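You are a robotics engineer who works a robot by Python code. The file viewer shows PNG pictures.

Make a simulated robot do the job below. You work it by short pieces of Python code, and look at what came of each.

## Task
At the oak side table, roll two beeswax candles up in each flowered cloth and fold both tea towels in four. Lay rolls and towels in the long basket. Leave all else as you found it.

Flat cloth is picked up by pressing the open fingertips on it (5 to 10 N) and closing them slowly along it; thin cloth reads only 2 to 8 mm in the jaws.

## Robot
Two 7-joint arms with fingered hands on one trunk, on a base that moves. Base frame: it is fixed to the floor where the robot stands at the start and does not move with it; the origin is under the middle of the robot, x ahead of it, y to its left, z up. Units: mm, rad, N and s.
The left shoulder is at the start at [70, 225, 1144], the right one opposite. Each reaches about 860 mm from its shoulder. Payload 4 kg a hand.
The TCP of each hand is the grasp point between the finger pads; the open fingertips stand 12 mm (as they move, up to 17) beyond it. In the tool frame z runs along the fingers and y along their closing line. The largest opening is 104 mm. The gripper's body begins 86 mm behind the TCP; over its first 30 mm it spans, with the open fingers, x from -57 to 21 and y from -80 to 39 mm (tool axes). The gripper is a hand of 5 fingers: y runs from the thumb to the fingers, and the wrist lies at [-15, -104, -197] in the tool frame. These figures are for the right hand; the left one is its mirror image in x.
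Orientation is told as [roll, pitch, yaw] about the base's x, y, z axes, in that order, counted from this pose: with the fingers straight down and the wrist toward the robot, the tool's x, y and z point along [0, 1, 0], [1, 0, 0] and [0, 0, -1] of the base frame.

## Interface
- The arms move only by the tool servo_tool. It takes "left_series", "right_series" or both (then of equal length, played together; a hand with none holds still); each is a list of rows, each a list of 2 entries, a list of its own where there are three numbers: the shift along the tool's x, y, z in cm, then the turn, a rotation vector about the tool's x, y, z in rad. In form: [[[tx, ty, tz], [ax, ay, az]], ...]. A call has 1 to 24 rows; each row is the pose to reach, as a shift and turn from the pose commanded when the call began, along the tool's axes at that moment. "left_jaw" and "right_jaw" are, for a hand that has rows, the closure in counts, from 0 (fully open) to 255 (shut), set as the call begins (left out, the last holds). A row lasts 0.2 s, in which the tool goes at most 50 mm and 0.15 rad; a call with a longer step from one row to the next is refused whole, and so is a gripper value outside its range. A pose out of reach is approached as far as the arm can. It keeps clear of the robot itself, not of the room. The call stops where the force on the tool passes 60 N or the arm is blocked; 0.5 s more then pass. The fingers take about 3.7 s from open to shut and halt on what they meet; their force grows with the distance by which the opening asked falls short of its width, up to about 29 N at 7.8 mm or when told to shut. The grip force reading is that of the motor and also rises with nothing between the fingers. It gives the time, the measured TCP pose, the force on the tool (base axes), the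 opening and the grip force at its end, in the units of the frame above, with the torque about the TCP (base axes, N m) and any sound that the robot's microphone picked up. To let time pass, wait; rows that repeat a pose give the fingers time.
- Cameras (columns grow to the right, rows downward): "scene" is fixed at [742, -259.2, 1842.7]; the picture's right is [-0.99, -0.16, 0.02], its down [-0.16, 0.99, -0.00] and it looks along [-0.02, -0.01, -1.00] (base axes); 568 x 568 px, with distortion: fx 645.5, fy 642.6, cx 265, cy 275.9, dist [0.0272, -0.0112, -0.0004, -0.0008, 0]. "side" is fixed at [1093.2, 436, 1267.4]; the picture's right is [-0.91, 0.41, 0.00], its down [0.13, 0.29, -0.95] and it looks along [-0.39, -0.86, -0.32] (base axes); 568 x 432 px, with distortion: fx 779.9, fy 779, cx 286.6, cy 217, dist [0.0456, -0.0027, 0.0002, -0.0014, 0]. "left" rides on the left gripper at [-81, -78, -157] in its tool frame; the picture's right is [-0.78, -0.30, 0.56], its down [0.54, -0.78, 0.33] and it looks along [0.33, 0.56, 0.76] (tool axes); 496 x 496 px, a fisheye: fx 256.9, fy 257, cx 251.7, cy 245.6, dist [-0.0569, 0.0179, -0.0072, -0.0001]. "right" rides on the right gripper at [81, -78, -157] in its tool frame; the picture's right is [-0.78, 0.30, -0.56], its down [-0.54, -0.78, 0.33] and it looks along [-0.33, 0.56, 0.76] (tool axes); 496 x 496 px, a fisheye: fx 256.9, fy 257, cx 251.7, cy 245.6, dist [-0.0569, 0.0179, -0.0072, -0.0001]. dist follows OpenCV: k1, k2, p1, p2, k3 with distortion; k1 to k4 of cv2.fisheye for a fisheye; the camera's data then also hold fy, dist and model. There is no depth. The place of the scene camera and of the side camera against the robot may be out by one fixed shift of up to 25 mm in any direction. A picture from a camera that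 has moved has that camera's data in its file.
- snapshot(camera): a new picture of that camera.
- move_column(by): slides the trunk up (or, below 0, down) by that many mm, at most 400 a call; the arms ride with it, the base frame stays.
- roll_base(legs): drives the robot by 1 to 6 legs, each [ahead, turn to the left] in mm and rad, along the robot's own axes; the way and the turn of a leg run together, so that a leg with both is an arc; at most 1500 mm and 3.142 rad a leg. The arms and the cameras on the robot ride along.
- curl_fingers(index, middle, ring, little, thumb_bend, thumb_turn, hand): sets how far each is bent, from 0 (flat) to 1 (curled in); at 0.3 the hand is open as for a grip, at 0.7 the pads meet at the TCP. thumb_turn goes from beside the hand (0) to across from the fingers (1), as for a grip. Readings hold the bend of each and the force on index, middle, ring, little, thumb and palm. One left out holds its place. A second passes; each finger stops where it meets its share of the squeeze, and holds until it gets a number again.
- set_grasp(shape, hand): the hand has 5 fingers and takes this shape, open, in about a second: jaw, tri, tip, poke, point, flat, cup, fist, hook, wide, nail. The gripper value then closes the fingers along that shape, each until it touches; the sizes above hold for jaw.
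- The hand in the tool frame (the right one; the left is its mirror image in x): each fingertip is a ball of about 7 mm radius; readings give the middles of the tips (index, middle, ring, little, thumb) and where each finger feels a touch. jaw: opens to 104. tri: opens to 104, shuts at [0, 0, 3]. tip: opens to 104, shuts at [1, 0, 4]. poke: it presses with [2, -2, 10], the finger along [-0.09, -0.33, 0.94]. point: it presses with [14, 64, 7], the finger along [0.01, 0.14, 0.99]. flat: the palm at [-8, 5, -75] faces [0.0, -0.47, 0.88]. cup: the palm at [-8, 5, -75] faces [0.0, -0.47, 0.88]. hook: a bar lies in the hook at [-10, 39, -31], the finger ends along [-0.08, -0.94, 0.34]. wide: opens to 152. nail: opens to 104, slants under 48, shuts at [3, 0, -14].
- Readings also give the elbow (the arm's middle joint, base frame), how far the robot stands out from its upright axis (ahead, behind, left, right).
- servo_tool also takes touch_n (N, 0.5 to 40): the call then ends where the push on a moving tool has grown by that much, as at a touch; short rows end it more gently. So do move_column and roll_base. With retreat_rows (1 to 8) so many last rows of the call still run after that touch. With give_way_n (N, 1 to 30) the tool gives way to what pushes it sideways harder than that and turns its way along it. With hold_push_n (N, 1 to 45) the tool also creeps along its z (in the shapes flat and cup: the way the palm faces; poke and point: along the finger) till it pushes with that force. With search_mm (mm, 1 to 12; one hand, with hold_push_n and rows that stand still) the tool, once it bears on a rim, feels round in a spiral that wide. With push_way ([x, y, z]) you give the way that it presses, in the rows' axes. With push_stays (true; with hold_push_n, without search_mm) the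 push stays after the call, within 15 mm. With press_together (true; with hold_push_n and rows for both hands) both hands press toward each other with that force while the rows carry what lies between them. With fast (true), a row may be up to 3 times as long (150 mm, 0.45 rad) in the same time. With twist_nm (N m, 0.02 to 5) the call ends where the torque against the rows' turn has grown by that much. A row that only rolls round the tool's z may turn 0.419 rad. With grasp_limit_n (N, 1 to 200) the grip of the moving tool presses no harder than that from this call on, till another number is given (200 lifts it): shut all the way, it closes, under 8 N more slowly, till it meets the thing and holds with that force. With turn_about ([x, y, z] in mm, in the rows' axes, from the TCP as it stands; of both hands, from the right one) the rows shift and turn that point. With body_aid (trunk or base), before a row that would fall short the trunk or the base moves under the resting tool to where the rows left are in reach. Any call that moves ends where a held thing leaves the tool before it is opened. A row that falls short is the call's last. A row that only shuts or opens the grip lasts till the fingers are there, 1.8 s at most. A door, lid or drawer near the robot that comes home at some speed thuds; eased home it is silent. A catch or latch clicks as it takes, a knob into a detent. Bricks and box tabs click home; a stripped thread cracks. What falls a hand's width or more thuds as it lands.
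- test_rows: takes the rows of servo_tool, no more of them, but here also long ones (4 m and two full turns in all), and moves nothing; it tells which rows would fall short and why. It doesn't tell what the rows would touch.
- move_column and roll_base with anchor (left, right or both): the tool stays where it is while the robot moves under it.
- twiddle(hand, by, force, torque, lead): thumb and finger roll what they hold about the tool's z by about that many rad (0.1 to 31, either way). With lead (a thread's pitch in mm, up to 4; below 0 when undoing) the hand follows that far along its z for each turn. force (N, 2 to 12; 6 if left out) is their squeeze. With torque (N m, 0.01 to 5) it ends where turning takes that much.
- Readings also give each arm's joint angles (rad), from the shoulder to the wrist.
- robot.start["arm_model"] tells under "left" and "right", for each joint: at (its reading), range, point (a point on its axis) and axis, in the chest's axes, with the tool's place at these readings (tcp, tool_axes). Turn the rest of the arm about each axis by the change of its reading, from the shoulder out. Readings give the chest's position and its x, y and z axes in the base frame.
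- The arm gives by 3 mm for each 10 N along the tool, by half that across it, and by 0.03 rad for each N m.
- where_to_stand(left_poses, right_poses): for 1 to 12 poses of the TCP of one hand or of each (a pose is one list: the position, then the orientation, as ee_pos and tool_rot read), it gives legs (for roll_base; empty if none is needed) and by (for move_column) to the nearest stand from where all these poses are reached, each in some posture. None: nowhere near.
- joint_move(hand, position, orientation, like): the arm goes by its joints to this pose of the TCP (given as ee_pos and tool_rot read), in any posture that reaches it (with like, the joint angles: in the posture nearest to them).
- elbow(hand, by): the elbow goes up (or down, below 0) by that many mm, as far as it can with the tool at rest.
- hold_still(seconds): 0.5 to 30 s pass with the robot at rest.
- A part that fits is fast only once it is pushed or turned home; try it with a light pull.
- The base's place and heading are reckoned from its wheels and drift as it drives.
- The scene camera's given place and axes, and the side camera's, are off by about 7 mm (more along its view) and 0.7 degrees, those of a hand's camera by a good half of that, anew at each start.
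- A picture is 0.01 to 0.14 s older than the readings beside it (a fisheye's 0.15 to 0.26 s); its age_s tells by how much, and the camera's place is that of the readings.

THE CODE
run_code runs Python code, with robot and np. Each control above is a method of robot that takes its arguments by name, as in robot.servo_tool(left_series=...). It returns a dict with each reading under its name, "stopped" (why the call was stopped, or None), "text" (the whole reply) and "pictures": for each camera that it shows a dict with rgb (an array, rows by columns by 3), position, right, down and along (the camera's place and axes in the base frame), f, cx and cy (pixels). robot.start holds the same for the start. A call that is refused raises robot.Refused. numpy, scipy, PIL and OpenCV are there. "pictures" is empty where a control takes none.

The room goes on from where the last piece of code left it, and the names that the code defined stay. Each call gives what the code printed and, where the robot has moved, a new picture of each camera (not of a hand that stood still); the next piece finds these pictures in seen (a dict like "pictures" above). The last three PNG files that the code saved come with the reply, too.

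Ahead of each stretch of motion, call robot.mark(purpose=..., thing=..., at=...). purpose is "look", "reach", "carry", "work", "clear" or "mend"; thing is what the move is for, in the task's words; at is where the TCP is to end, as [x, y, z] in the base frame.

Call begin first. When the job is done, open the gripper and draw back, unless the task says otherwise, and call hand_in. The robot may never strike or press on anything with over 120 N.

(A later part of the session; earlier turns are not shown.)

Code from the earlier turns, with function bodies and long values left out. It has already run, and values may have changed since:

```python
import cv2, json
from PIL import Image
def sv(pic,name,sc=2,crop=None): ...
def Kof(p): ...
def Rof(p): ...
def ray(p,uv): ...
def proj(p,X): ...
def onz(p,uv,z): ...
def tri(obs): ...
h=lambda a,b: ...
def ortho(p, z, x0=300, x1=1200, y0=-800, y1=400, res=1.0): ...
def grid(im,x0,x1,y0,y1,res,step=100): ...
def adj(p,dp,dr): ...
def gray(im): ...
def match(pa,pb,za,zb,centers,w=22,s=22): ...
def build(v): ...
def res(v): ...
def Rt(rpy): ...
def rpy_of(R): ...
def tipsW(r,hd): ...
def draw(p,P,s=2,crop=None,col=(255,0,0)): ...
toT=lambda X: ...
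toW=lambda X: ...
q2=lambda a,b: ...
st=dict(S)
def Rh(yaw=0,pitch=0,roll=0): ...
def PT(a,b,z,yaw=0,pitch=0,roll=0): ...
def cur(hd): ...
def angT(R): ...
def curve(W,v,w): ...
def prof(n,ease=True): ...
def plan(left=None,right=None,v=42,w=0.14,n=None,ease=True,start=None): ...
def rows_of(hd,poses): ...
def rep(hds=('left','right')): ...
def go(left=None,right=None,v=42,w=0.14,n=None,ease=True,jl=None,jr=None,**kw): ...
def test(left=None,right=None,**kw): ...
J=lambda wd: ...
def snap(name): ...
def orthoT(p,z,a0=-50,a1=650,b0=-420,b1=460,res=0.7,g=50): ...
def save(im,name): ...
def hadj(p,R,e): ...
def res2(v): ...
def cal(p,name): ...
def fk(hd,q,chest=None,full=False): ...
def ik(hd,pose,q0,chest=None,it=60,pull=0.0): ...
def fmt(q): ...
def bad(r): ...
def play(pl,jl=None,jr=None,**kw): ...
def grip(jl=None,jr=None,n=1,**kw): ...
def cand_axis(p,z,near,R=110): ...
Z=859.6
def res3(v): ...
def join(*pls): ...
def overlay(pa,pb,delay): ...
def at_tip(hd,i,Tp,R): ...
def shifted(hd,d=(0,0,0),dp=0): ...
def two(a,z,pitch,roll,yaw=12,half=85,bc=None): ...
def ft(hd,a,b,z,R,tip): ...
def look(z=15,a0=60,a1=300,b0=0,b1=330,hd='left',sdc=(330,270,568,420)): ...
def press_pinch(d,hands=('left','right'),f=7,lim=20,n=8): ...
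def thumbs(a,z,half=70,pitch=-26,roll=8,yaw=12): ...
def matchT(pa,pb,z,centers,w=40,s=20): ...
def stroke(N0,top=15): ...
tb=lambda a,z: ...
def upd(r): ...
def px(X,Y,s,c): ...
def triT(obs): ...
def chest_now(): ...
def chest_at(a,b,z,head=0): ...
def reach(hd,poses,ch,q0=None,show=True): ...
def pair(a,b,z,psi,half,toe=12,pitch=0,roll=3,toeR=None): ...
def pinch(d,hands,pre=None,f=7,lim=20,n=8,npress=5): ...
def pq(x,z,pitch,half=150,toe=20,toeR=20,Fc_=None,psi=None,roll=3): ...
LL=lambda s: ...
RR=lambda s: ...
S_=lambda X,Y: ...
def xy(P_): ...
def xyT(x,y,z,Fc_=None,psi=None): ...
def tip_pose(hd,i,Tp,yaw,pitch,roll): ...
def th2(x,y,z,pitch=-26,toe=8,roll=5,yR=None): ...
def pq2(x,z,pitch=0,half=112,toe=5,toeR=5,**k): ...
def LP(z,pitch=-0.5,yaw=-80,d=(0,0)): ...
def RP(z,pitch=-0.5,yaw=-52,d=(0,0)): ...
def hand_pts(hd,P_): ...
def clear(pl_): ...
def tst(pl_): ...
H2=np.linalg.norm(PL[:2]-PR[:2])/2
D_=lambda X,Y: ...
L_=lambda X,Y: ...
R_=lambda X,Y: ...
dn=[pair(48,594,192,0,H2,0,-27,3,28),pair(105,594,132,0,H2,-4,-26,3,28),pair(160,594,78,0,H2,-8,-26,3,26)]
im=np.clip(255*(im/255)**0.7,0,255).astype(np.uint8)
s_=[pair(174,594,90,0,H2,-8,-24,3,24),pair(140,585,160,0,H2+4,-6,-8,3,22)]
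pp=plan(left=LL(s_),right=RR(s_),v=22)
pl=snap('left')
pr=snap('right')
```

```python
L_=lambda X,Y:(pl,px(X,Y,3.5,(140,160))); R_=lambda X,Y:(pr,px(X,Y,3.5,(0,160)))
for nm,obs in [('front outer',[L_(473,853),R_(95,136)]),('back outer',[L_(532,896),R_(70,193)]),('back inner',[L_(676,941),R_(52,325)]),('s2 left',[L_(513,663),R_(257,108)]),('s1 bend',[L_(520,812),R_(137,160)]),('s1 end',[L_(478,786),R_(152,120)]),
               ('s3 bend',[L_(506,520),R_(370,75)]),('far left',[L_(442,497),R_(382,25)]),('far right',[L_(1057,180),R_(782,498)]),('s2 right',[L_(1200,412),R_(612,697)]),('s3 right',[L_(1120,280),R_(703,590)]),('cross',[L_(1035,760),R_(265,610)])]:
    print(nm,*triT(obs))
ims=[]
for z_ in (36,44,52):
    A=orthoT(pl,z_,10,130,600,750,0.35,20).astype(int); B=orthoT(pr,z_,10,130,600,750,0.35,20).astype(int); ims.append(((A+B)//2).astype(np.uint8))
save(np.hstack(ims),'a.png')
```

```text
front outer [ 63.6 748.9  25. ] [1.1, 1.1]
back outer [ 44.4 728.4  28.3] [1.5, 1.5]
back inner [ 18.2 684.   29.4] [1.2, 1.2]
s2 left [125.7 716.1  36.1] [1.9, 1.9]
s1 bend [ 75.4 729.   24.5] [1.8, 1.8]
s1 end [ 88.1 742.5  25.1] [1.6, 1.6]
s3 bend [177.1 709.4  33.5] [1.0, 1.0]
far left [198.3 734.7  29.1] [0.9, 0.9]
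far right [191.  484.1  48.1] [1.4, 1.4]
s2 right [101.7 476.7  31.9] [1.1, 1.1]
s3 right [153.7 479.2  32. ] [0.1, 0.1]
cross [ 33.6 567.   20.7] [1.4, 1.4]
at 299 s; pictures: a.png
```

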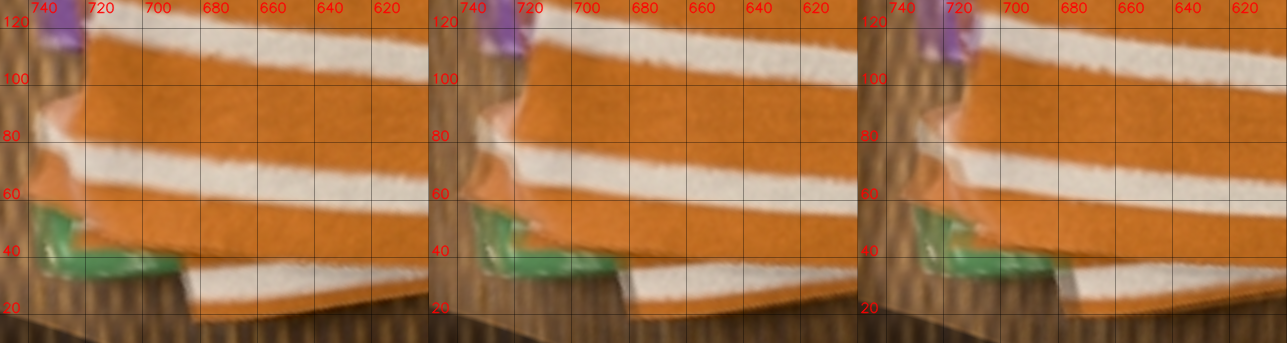

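```python
def samp(p_,A,B,z_):
    P_=toW(np.c_[A.ravel(),B.ravel(),np.full(A.size,z_)]); uv=np.array(proj(p_,P_)).reshape(A.shape+(2,)).astype(np.float32)
    g=cv2.cvtColor(np.ascontiguousarray(p_['rgb']),cv2.COLOR_RGB2GRAY).astype(np.float32)
    return cv2.remap(g,uv[...,0],uv[...,1],cv2.INTER_CUBIC)
def depth(pa,pb,a_,b_,wa=10,wb=18,zs=np.arange(15,70,1.)):
    A,B=np.meshgrid(np.arange(a_-wa,a_+wa,.6),np.arange(b_-wb,b_+wb,.6),indexing='ij'); sc_=[]
    for z_ in zs:
        x=samp(pa,A,B,z_); y=samp(pb,A,B,z_); x=x-x.mean(); y=y-y.mean(); sc_.append((x*y).sum()/np.sqrt((x*x).sum()*(y*y).sum()))
    i=int(np.argmax(sc_)); return zs[i],round(float(sc_[i]),3)
print(toT(pl['position']),toT(pr['position']))
for b_ in (690,660,630,600,560,520):
    print(b_,[depth(pl,pr,a_+(b_-600)*0.08,b_) for a_ in (60,106,156)])
```

```text
[ 48.06 597.83 302.6 ] [ 22.79 518.14 305.17]
690 [(np.float64(58.0), 0.924), (np.float64(31.0), 0.934), (np.float64(38.0), 0.913)]
660 [(np.float64(62.0), 0.979), (np.float64(66.0), 0.961), (np.float64(68.0), 0.976)]
630 [(np.float64(58.0), 0.985), (np.float64(56.0), 0.973), (np.float64(64.0), 0.98)]
600 [(np.float64(56.0), 0.981), (np.float64(63.0), 0.956), (np.float64(62.0), 0.987)]
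560 [(np.float64(55.0), 0.98), (np.float64(49.0), 0.973), (np.float64(58.0), 0.99)]
520 [(np.float64(53.0), 0.974), (np.float64(50.0), 0.982), (np.float64(55.0), 0.976)]
at 299 s; pictures: none, as the robot has not moved
```

```python
plA=pl; prA=pr
W_=[PT(105,672,115,16,-3,-3),PT(84,670,80,20,-0.5,-3)]
WRr=[PT(135,455,200,24,-8,3)]
pp=plan(left=W_,right=WRr,v=24); print(clear(pp)); tst(pp)
robot.mark(purpose='mend',thing='orange tea towel',at=W_[-1][0].tolist())
r=play(pp,jl=J(12)); rep()
pl=snap('left'); pr=snap('right')
print(toT(pl['position']))
for b_ in (660,630,600,560,520):
    print(b_,[depth(plA,pl,a_+(b_-600)*0.08,b_)[0] for a_ in (60,106,156)],[depth(prA,pl,a_+(b_-600)*0.08,b_)[0] for a_ in (60,106,156)])
```

```text
[29, 35, 48, 66, 83, 93]
every row is in reach
t 301.1 stopped: None
  left T [ 84.28 669.24  80.2 ] ypr [19.89 -0.4  -3.38] F [ 2.29 -0.27  0.5 ] w 11.2 g 0.0 ff [0.0, 0.0, 0.0, 0.0, 0.0, 0.0] elbow [-291.99  528.68  366.4 ]
  right T [135.52 454.84 199.3 ] ypr [23.5  -8.02  3.32] F [ 0.91  1.88 -0.2 ] w 25.0 g 0.0 ff [0.1, 0.0, 0.0, 0.1, 0.0, 0.0] elbow [178.2  113.09 319.4 ]
[ 34.99 576.7  236.47]
660 [np.float64(37.0), np.float64(37.0), np.float64(40.0)] [np.float64(15.0), np.float64(16.0), np.float64(28.0)]
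630 [np.float64(47.0), np.float64(38.0), np.float64(39.0)] [np.float64(15.0), np.float64(19.0), np.float64(28.0)]
600 [np.float64(48.0), np.float64(37.0), np.float64(39.0)] [np.float64(15.0), np.float64(20.0), np.float64(28.0)]
560 [np.float64(48.0), np.float64(37.0), np.float64(39.0)] [np.float64(27.0), np.float64(22.0), np.float64(28.0)]
520 [np.float64(47.0), np.float64(40.0), np.float64(39.0)] [np.float64(27.0), np.float64(26.0), np.float64(28.0)]
at 301 s; pictures: scene, right, left, side
```

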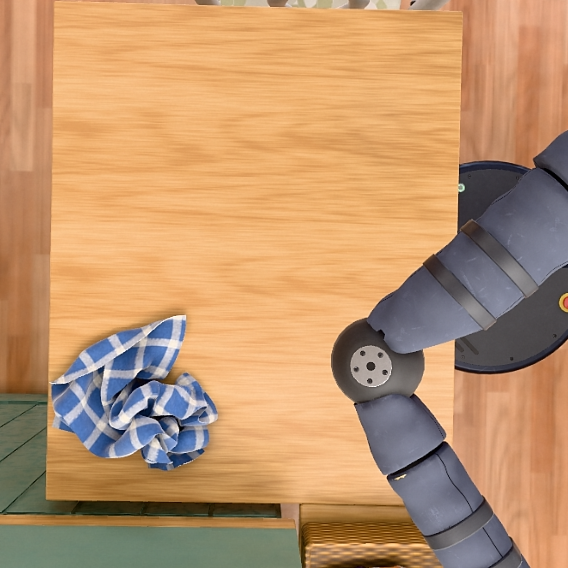

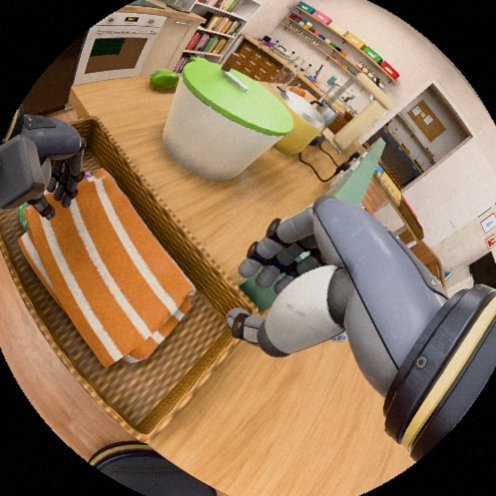

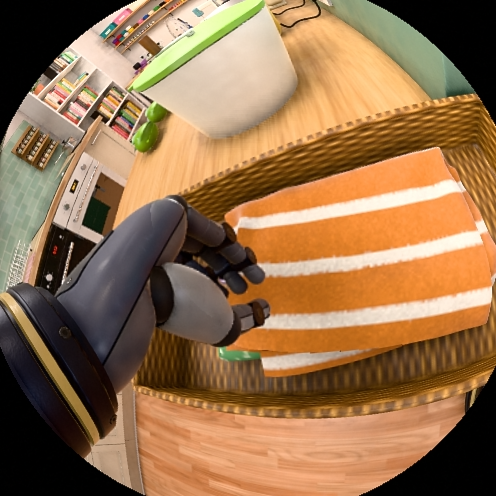

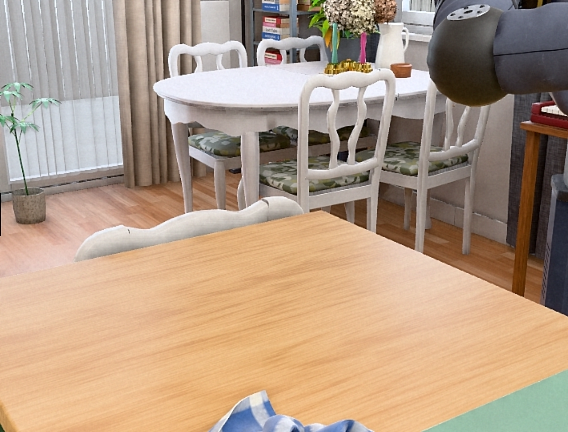

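```python
robot.mark(purpose='mend',thing='orange tea towel',at=toW([62,656,45]).tolist())
r=go(left=[PT(88,670,45,20,-0.5,-3)],v=14); rep(['left'])
print(np.round([toT(t_) for t_ in tipsW(st,'left')],1))
if st['left_contact_force'][2]<3:
    r=go(left=[PT(63,657,44.5,24,-0.5,-3)],v=8); rep(['left'])
pl=snap('left'); pr=snap('right')
save(np.vstack([orthoT(pl,34,-10,230,420,800,0.45,20),orthoT(pr,34,-10,230,420,800,0.45,20)]),'c.png')
```

```text
t 302.2 stopped: None
  left T [ 88.25 670.03  45.6 ] ypr [19.78 -0.52 -2.92] F [ 0.53 -1.1   0.3 ] w 11.3 g 0.0 ff [0.0, 0.0, 0.0, 0.0, 0.0, 0.0] elbow [-280.77  522.84  343.4 ]
[[103.2 668.9  41.8]
 [ 96.5 684.4  40.4]
 [ 91.6 701.3  44. ]
 [ 88.1 717.   54.7]
 [ 75.9 665.7  42.6]]
t 303.6 stopped: None
  left T [ 63.1  657.75  44.7 ] ypr [24.13 -0.8  -2.81] F [ 2.44 -1.2   1.6 ] w 11.4 g 0.2 ff [0.0, 0.0, 0.0, 0.0, 0.0, 0.1] elbow [-307.63  532.2   368.4 ]
at 304 s; pictures: scene, left, side, c.png
```

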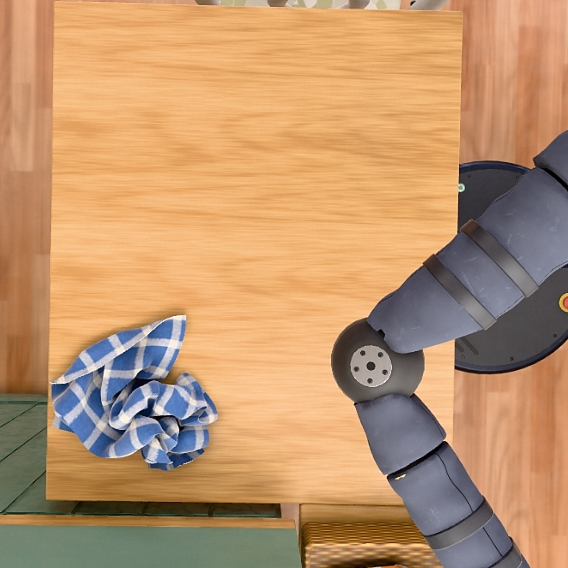

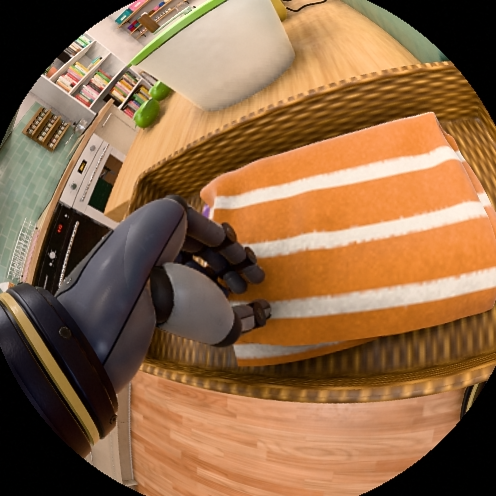

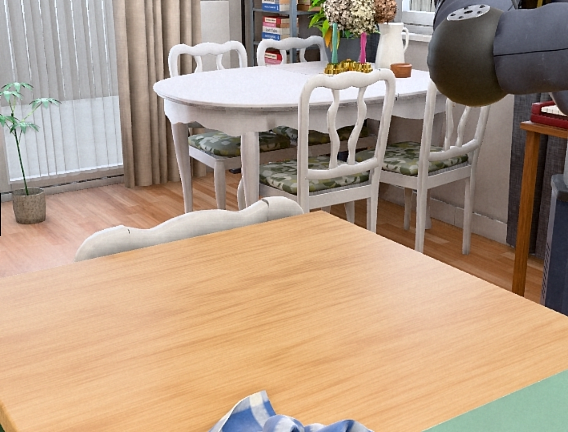

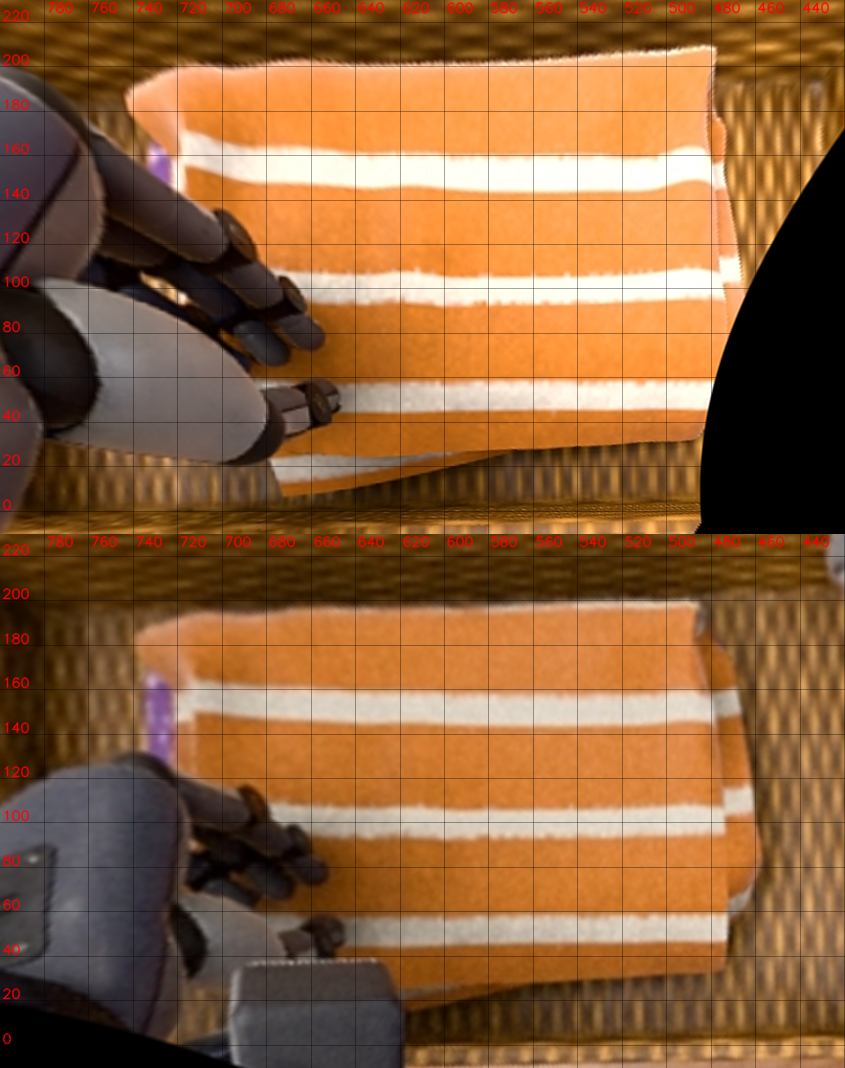

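```python
robot.mark(purpose='clear',thing='orange tea towel',at=toW([135,690,140]).tolist())
r=go(left=[PT(66,660,75,22,-1,-3),PT(135,700,140,8,-6,-3)],v=26); rep(['left'])
pl=snap('left'); pr=snap('right')
sv(pl,'a.png',4.5,(210,220,496,470)); sv(pr,'b.png',5,(0,140,220,390))
save(np.vstack([orthoT(pl,28,-10,230,420,800,0.45,20),orthoT(pr,28,-10,230,420,800,0.45,20)]),'c.png')
```

```text
t 305.6 stopped: None
  left T [135.57 699.21 139.1 ] ypr [ 7.97 -5.61 -3.21] F [-0.72 -0.7  -0.9 ] w 11.4 g 0.0 ff [0.0, 0.0, 0.1, 0.0, 0.0, 0.0] elbow [-217.81  498.57  356.4 ]
at 306 s; pictures: scene, left, side, a.png, b.png, c.png
```

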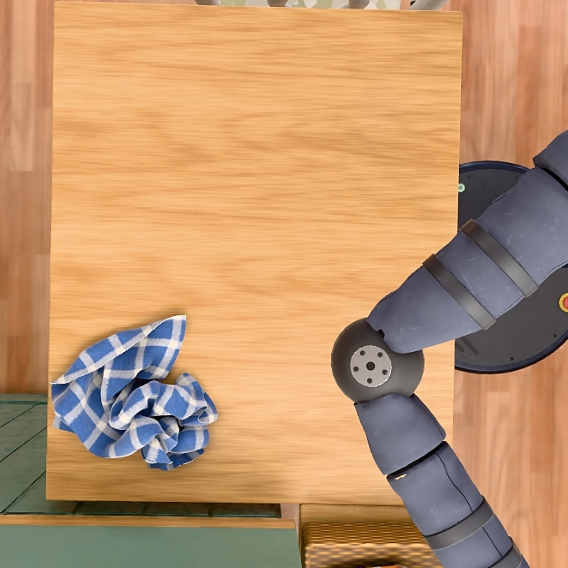

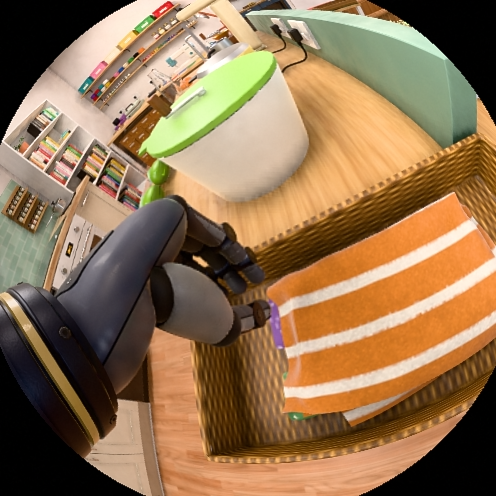

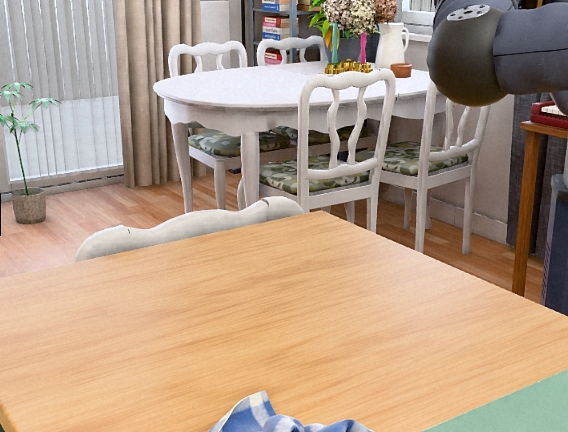

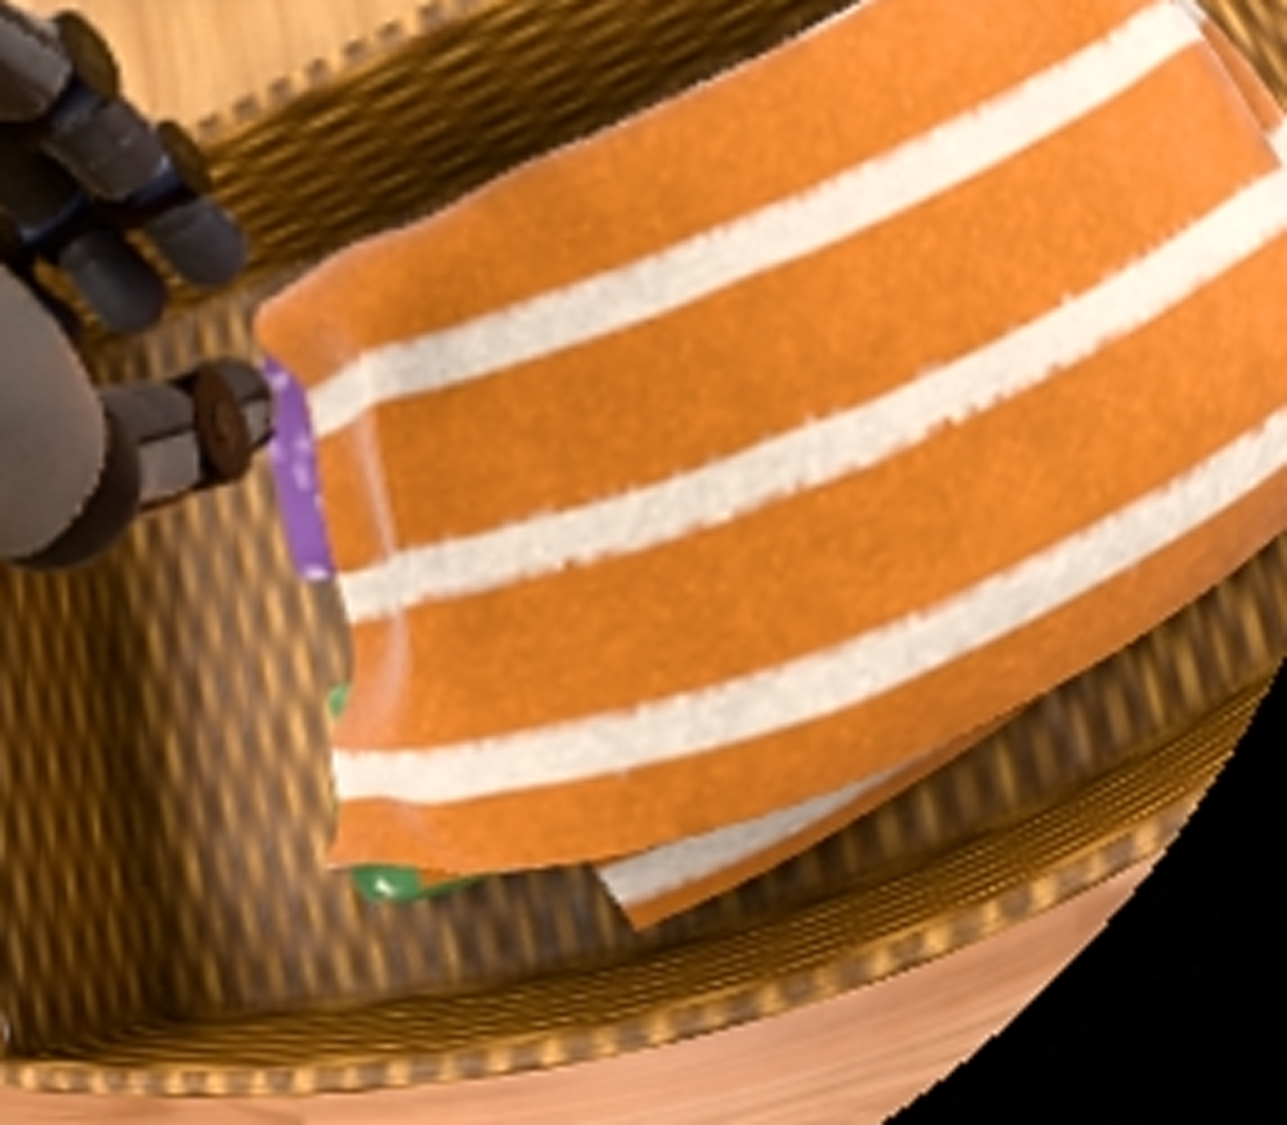

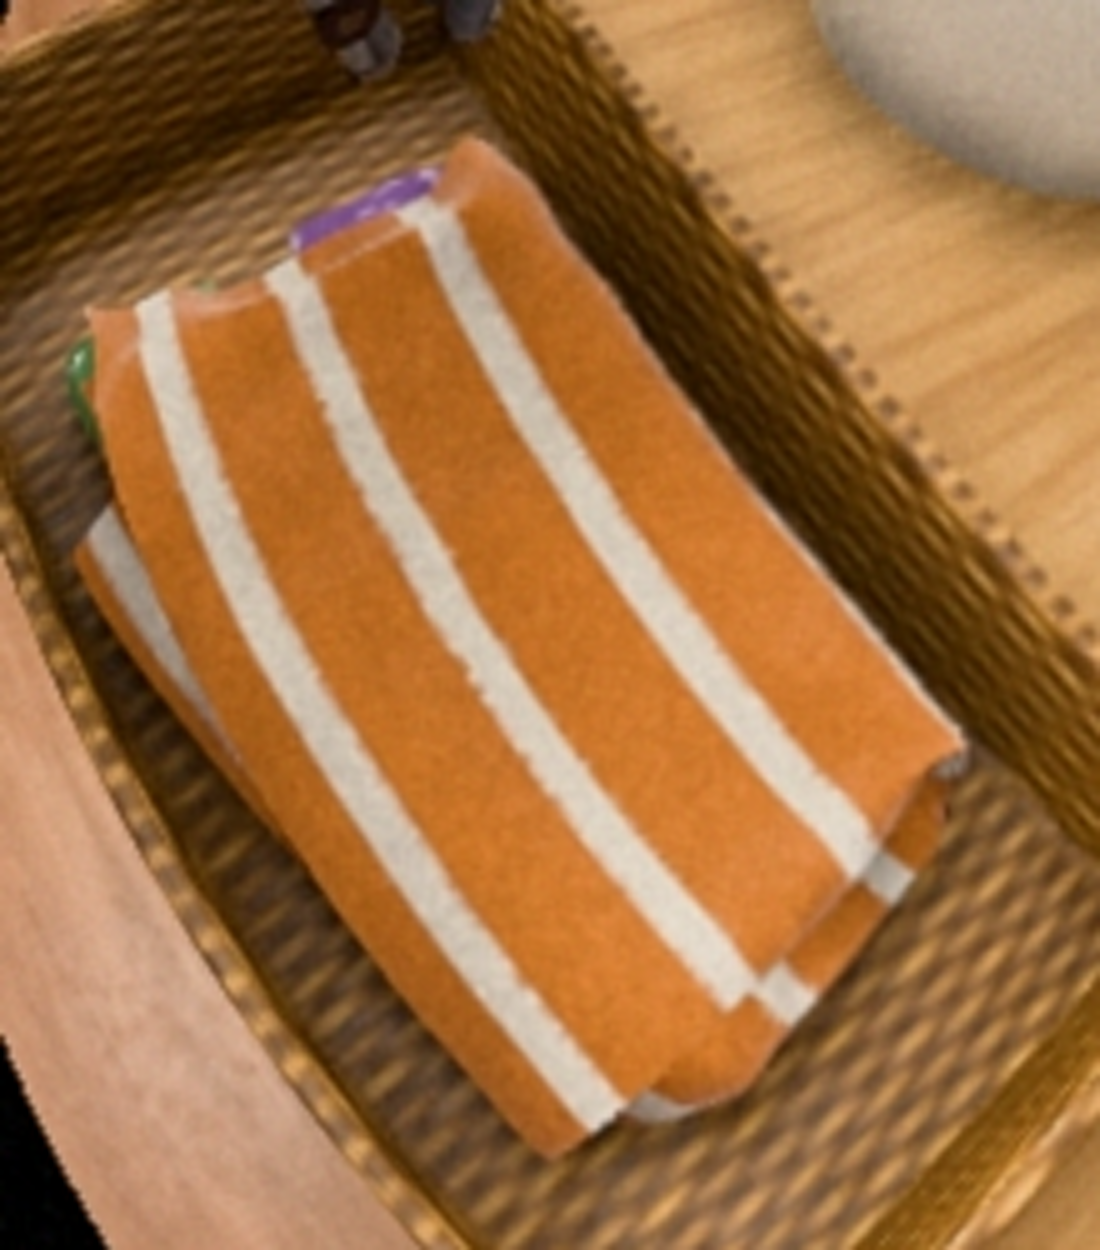

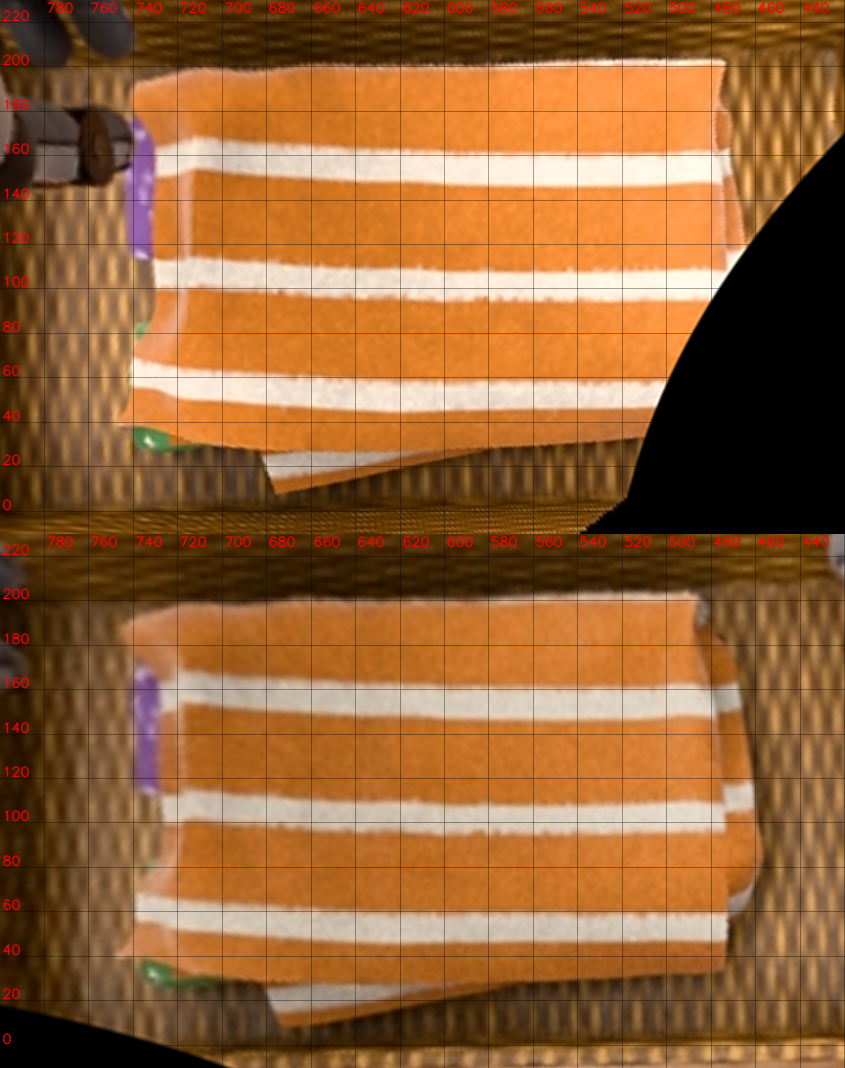

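```python
WL_=[PT(100,660,205,15,-8,-3),PT(40,590,255,25,-8,-3)]; WR_=[PT(115,400,245,35,-6,3)]
pp=plan(left=WL_,right=WR_,v=34); print(clear(pp)); tst(pp)
robot.mark(purpose='reach',thing='blue tea towel',at=toW([270,130,245]).tolist())
r=play(pp,jl=J(30),jr=J(30)); rep()
if not bad(r):
    r=upd(robot.roll_base(legs=[[0,-0.60]])); rep()
    print(st['robot x, y, heading'], toT(st['chest position']))
pl=snap('left'); pr=snap('right'); ps=snap('scene'); pd=snap('side')
print(matchT(pr,ps,0,[(a_,b_) for a_ in (380,480) for b_ in (-100,0)]))
sv(pl,'a.png',2); sv(pr,'b.png',2)
```

```text
[92, 80, 68, 55, 42, 31, 26]
every row is in reach
t 307.5 stopped: None
  left T [ 39.72 590.2  255.3 ] ypr [25.11 -8.31 -2.98] F [ 0.74  0.19 -0.6 ] w 28.8 g 0.0 ff [0.0, 0.0, 0.0, 0.1, 0.0, 0.0] elbow [-397.37  528.35  474.4 ]
  right T [115.67 399.89 245.7 ] ypr [35.42 -5.9   2.92] F [-0.66  0.92 -2.8 ] w 30.1 g 0.2 ff [0.1, 0.0, 0.0, 0.0, 0.1, 0.0] elbow [219.23  72.08 362.4 ]
t 309.6 stopped: None
  left T [320.61 314.91 255.  ] ypr [-9.5  -8.19 -2.98] F [ 1.14 -1.09 -1.1 ] w 28.8 g 0.0 ff [0.0, 0.1, 0.0, 0.0, 0.0, 0.1] elbow [-74.2 510.  474.4]
  right T [274.73 114.44 245.3 ] ypr [ 0.81 -5.79  2.81] F [-0.85  1.05  0.5 ] w 30.1 g 0.1 ff [0.1, 0.0, 0.0, 0.0, 0.0, 0.1] elbow [ 174.2  -215.41  362.4 ]
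[181.5, -377.2, 0.341] [-264.6     1.62  389.7 ]
[[ 380.   -100.    -13.      2.      0.07]
 [ 380.      0.    -16.     17.      0.26]
 [ 480.   -100.     20.      1.      0.1 ]
 [ 480.      0.    -16.      2.      0.22]]
at 310 s; pictures: scene, right, left, side, a.png, b.png
```

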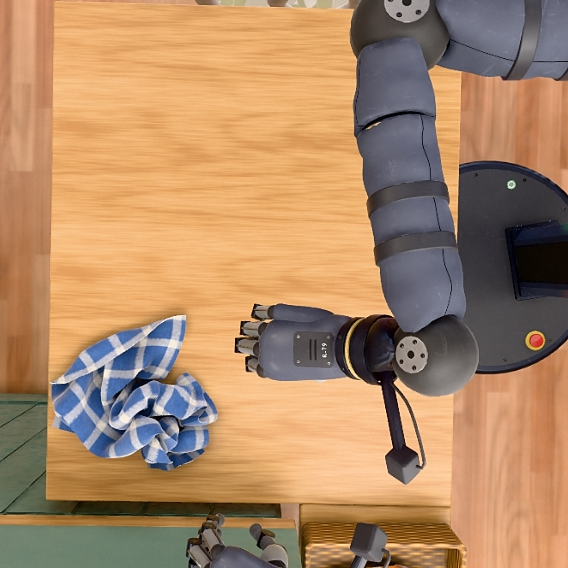

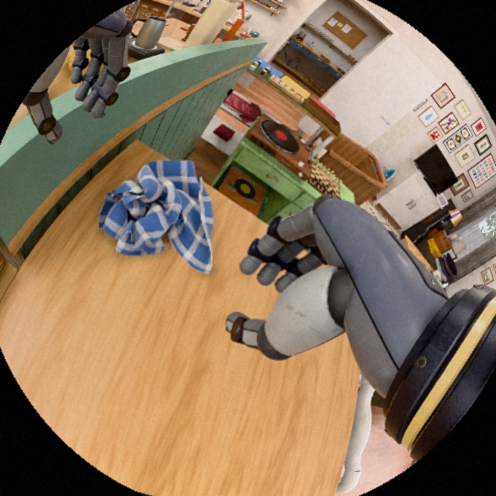

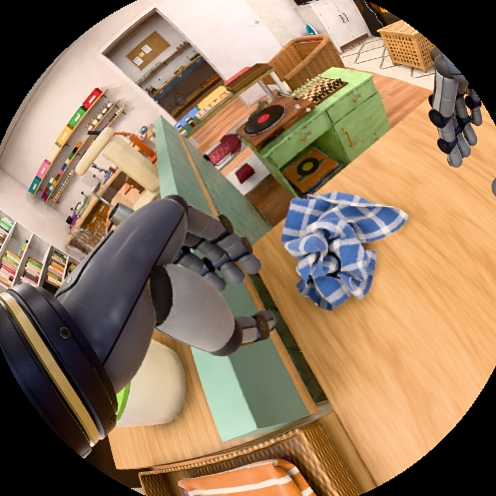

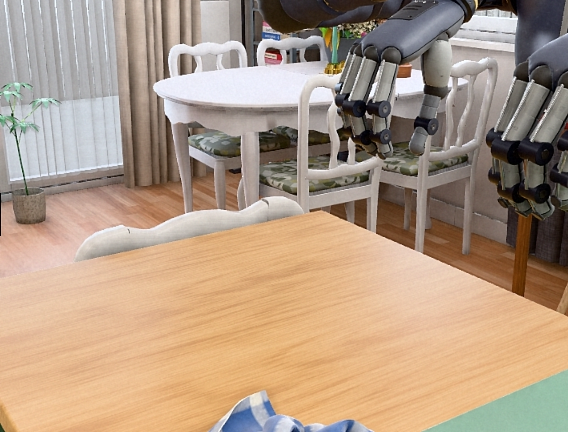

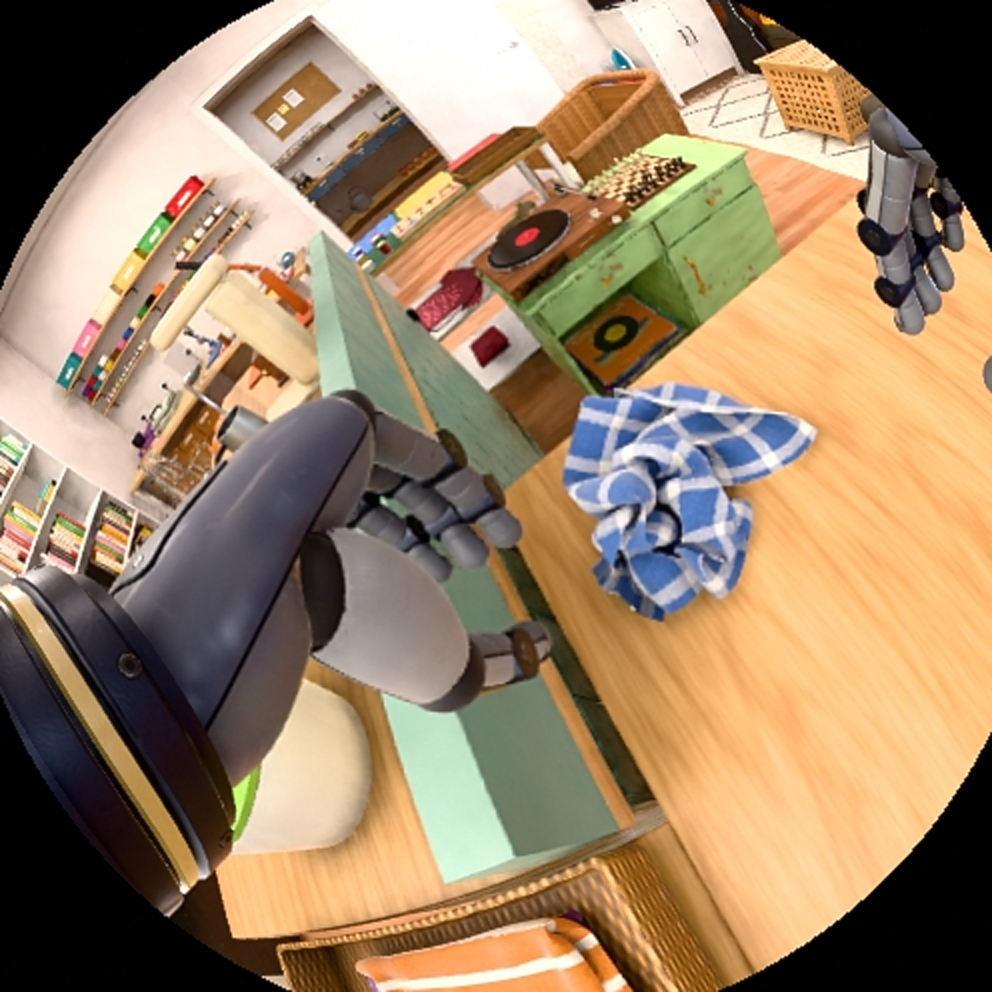

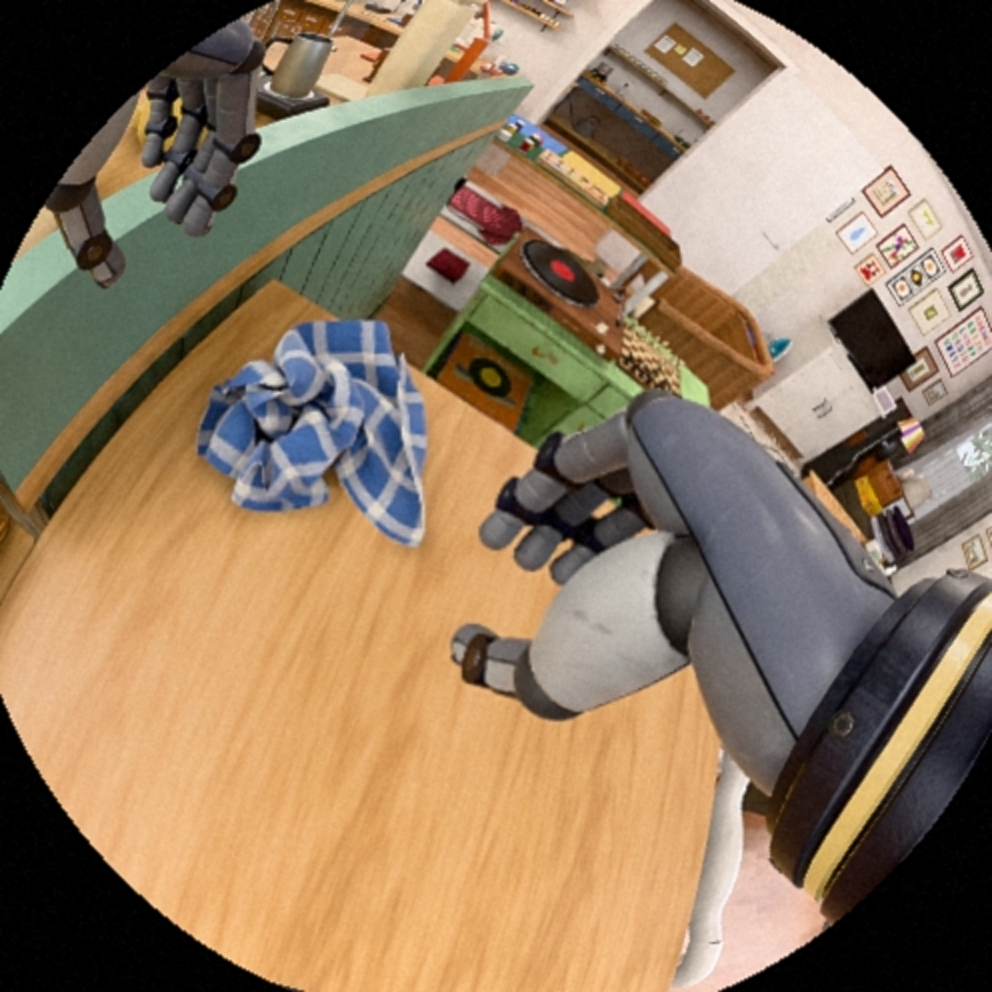

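```python
print(matchT(pr,ps,0,[(a_,b_) for a_ in (240,300) for b_ in (260,320)]))
print(matchT(pl,ps,0,[(a_,b_) for a_ in (240,300) for b_ in (260,320)]))
sv(ps,'a.png',7,(40,305,230,480)); sv(pl,'b.png',9,(272,182,418,318)); sv(pr,'c.png',9,(90,150,226,282))
```

```text
[[240.   260.     3.     1.     0.87]
 [240.   320.     3.     1.     0.86]
 [300.   260.     2.     0.     0.91]
 [300.   320.     3.     1.     0.9 ]]
[[240.   260.     2.    -1.     0.95]
 [240.   320.     2.    -1.     0.93]
 [300.   260.     2.    -1.     0.96]
 [300.   320.     2.    -1.     0.95]]
at 310 s; pictures: a.png, b.png, c.png
```

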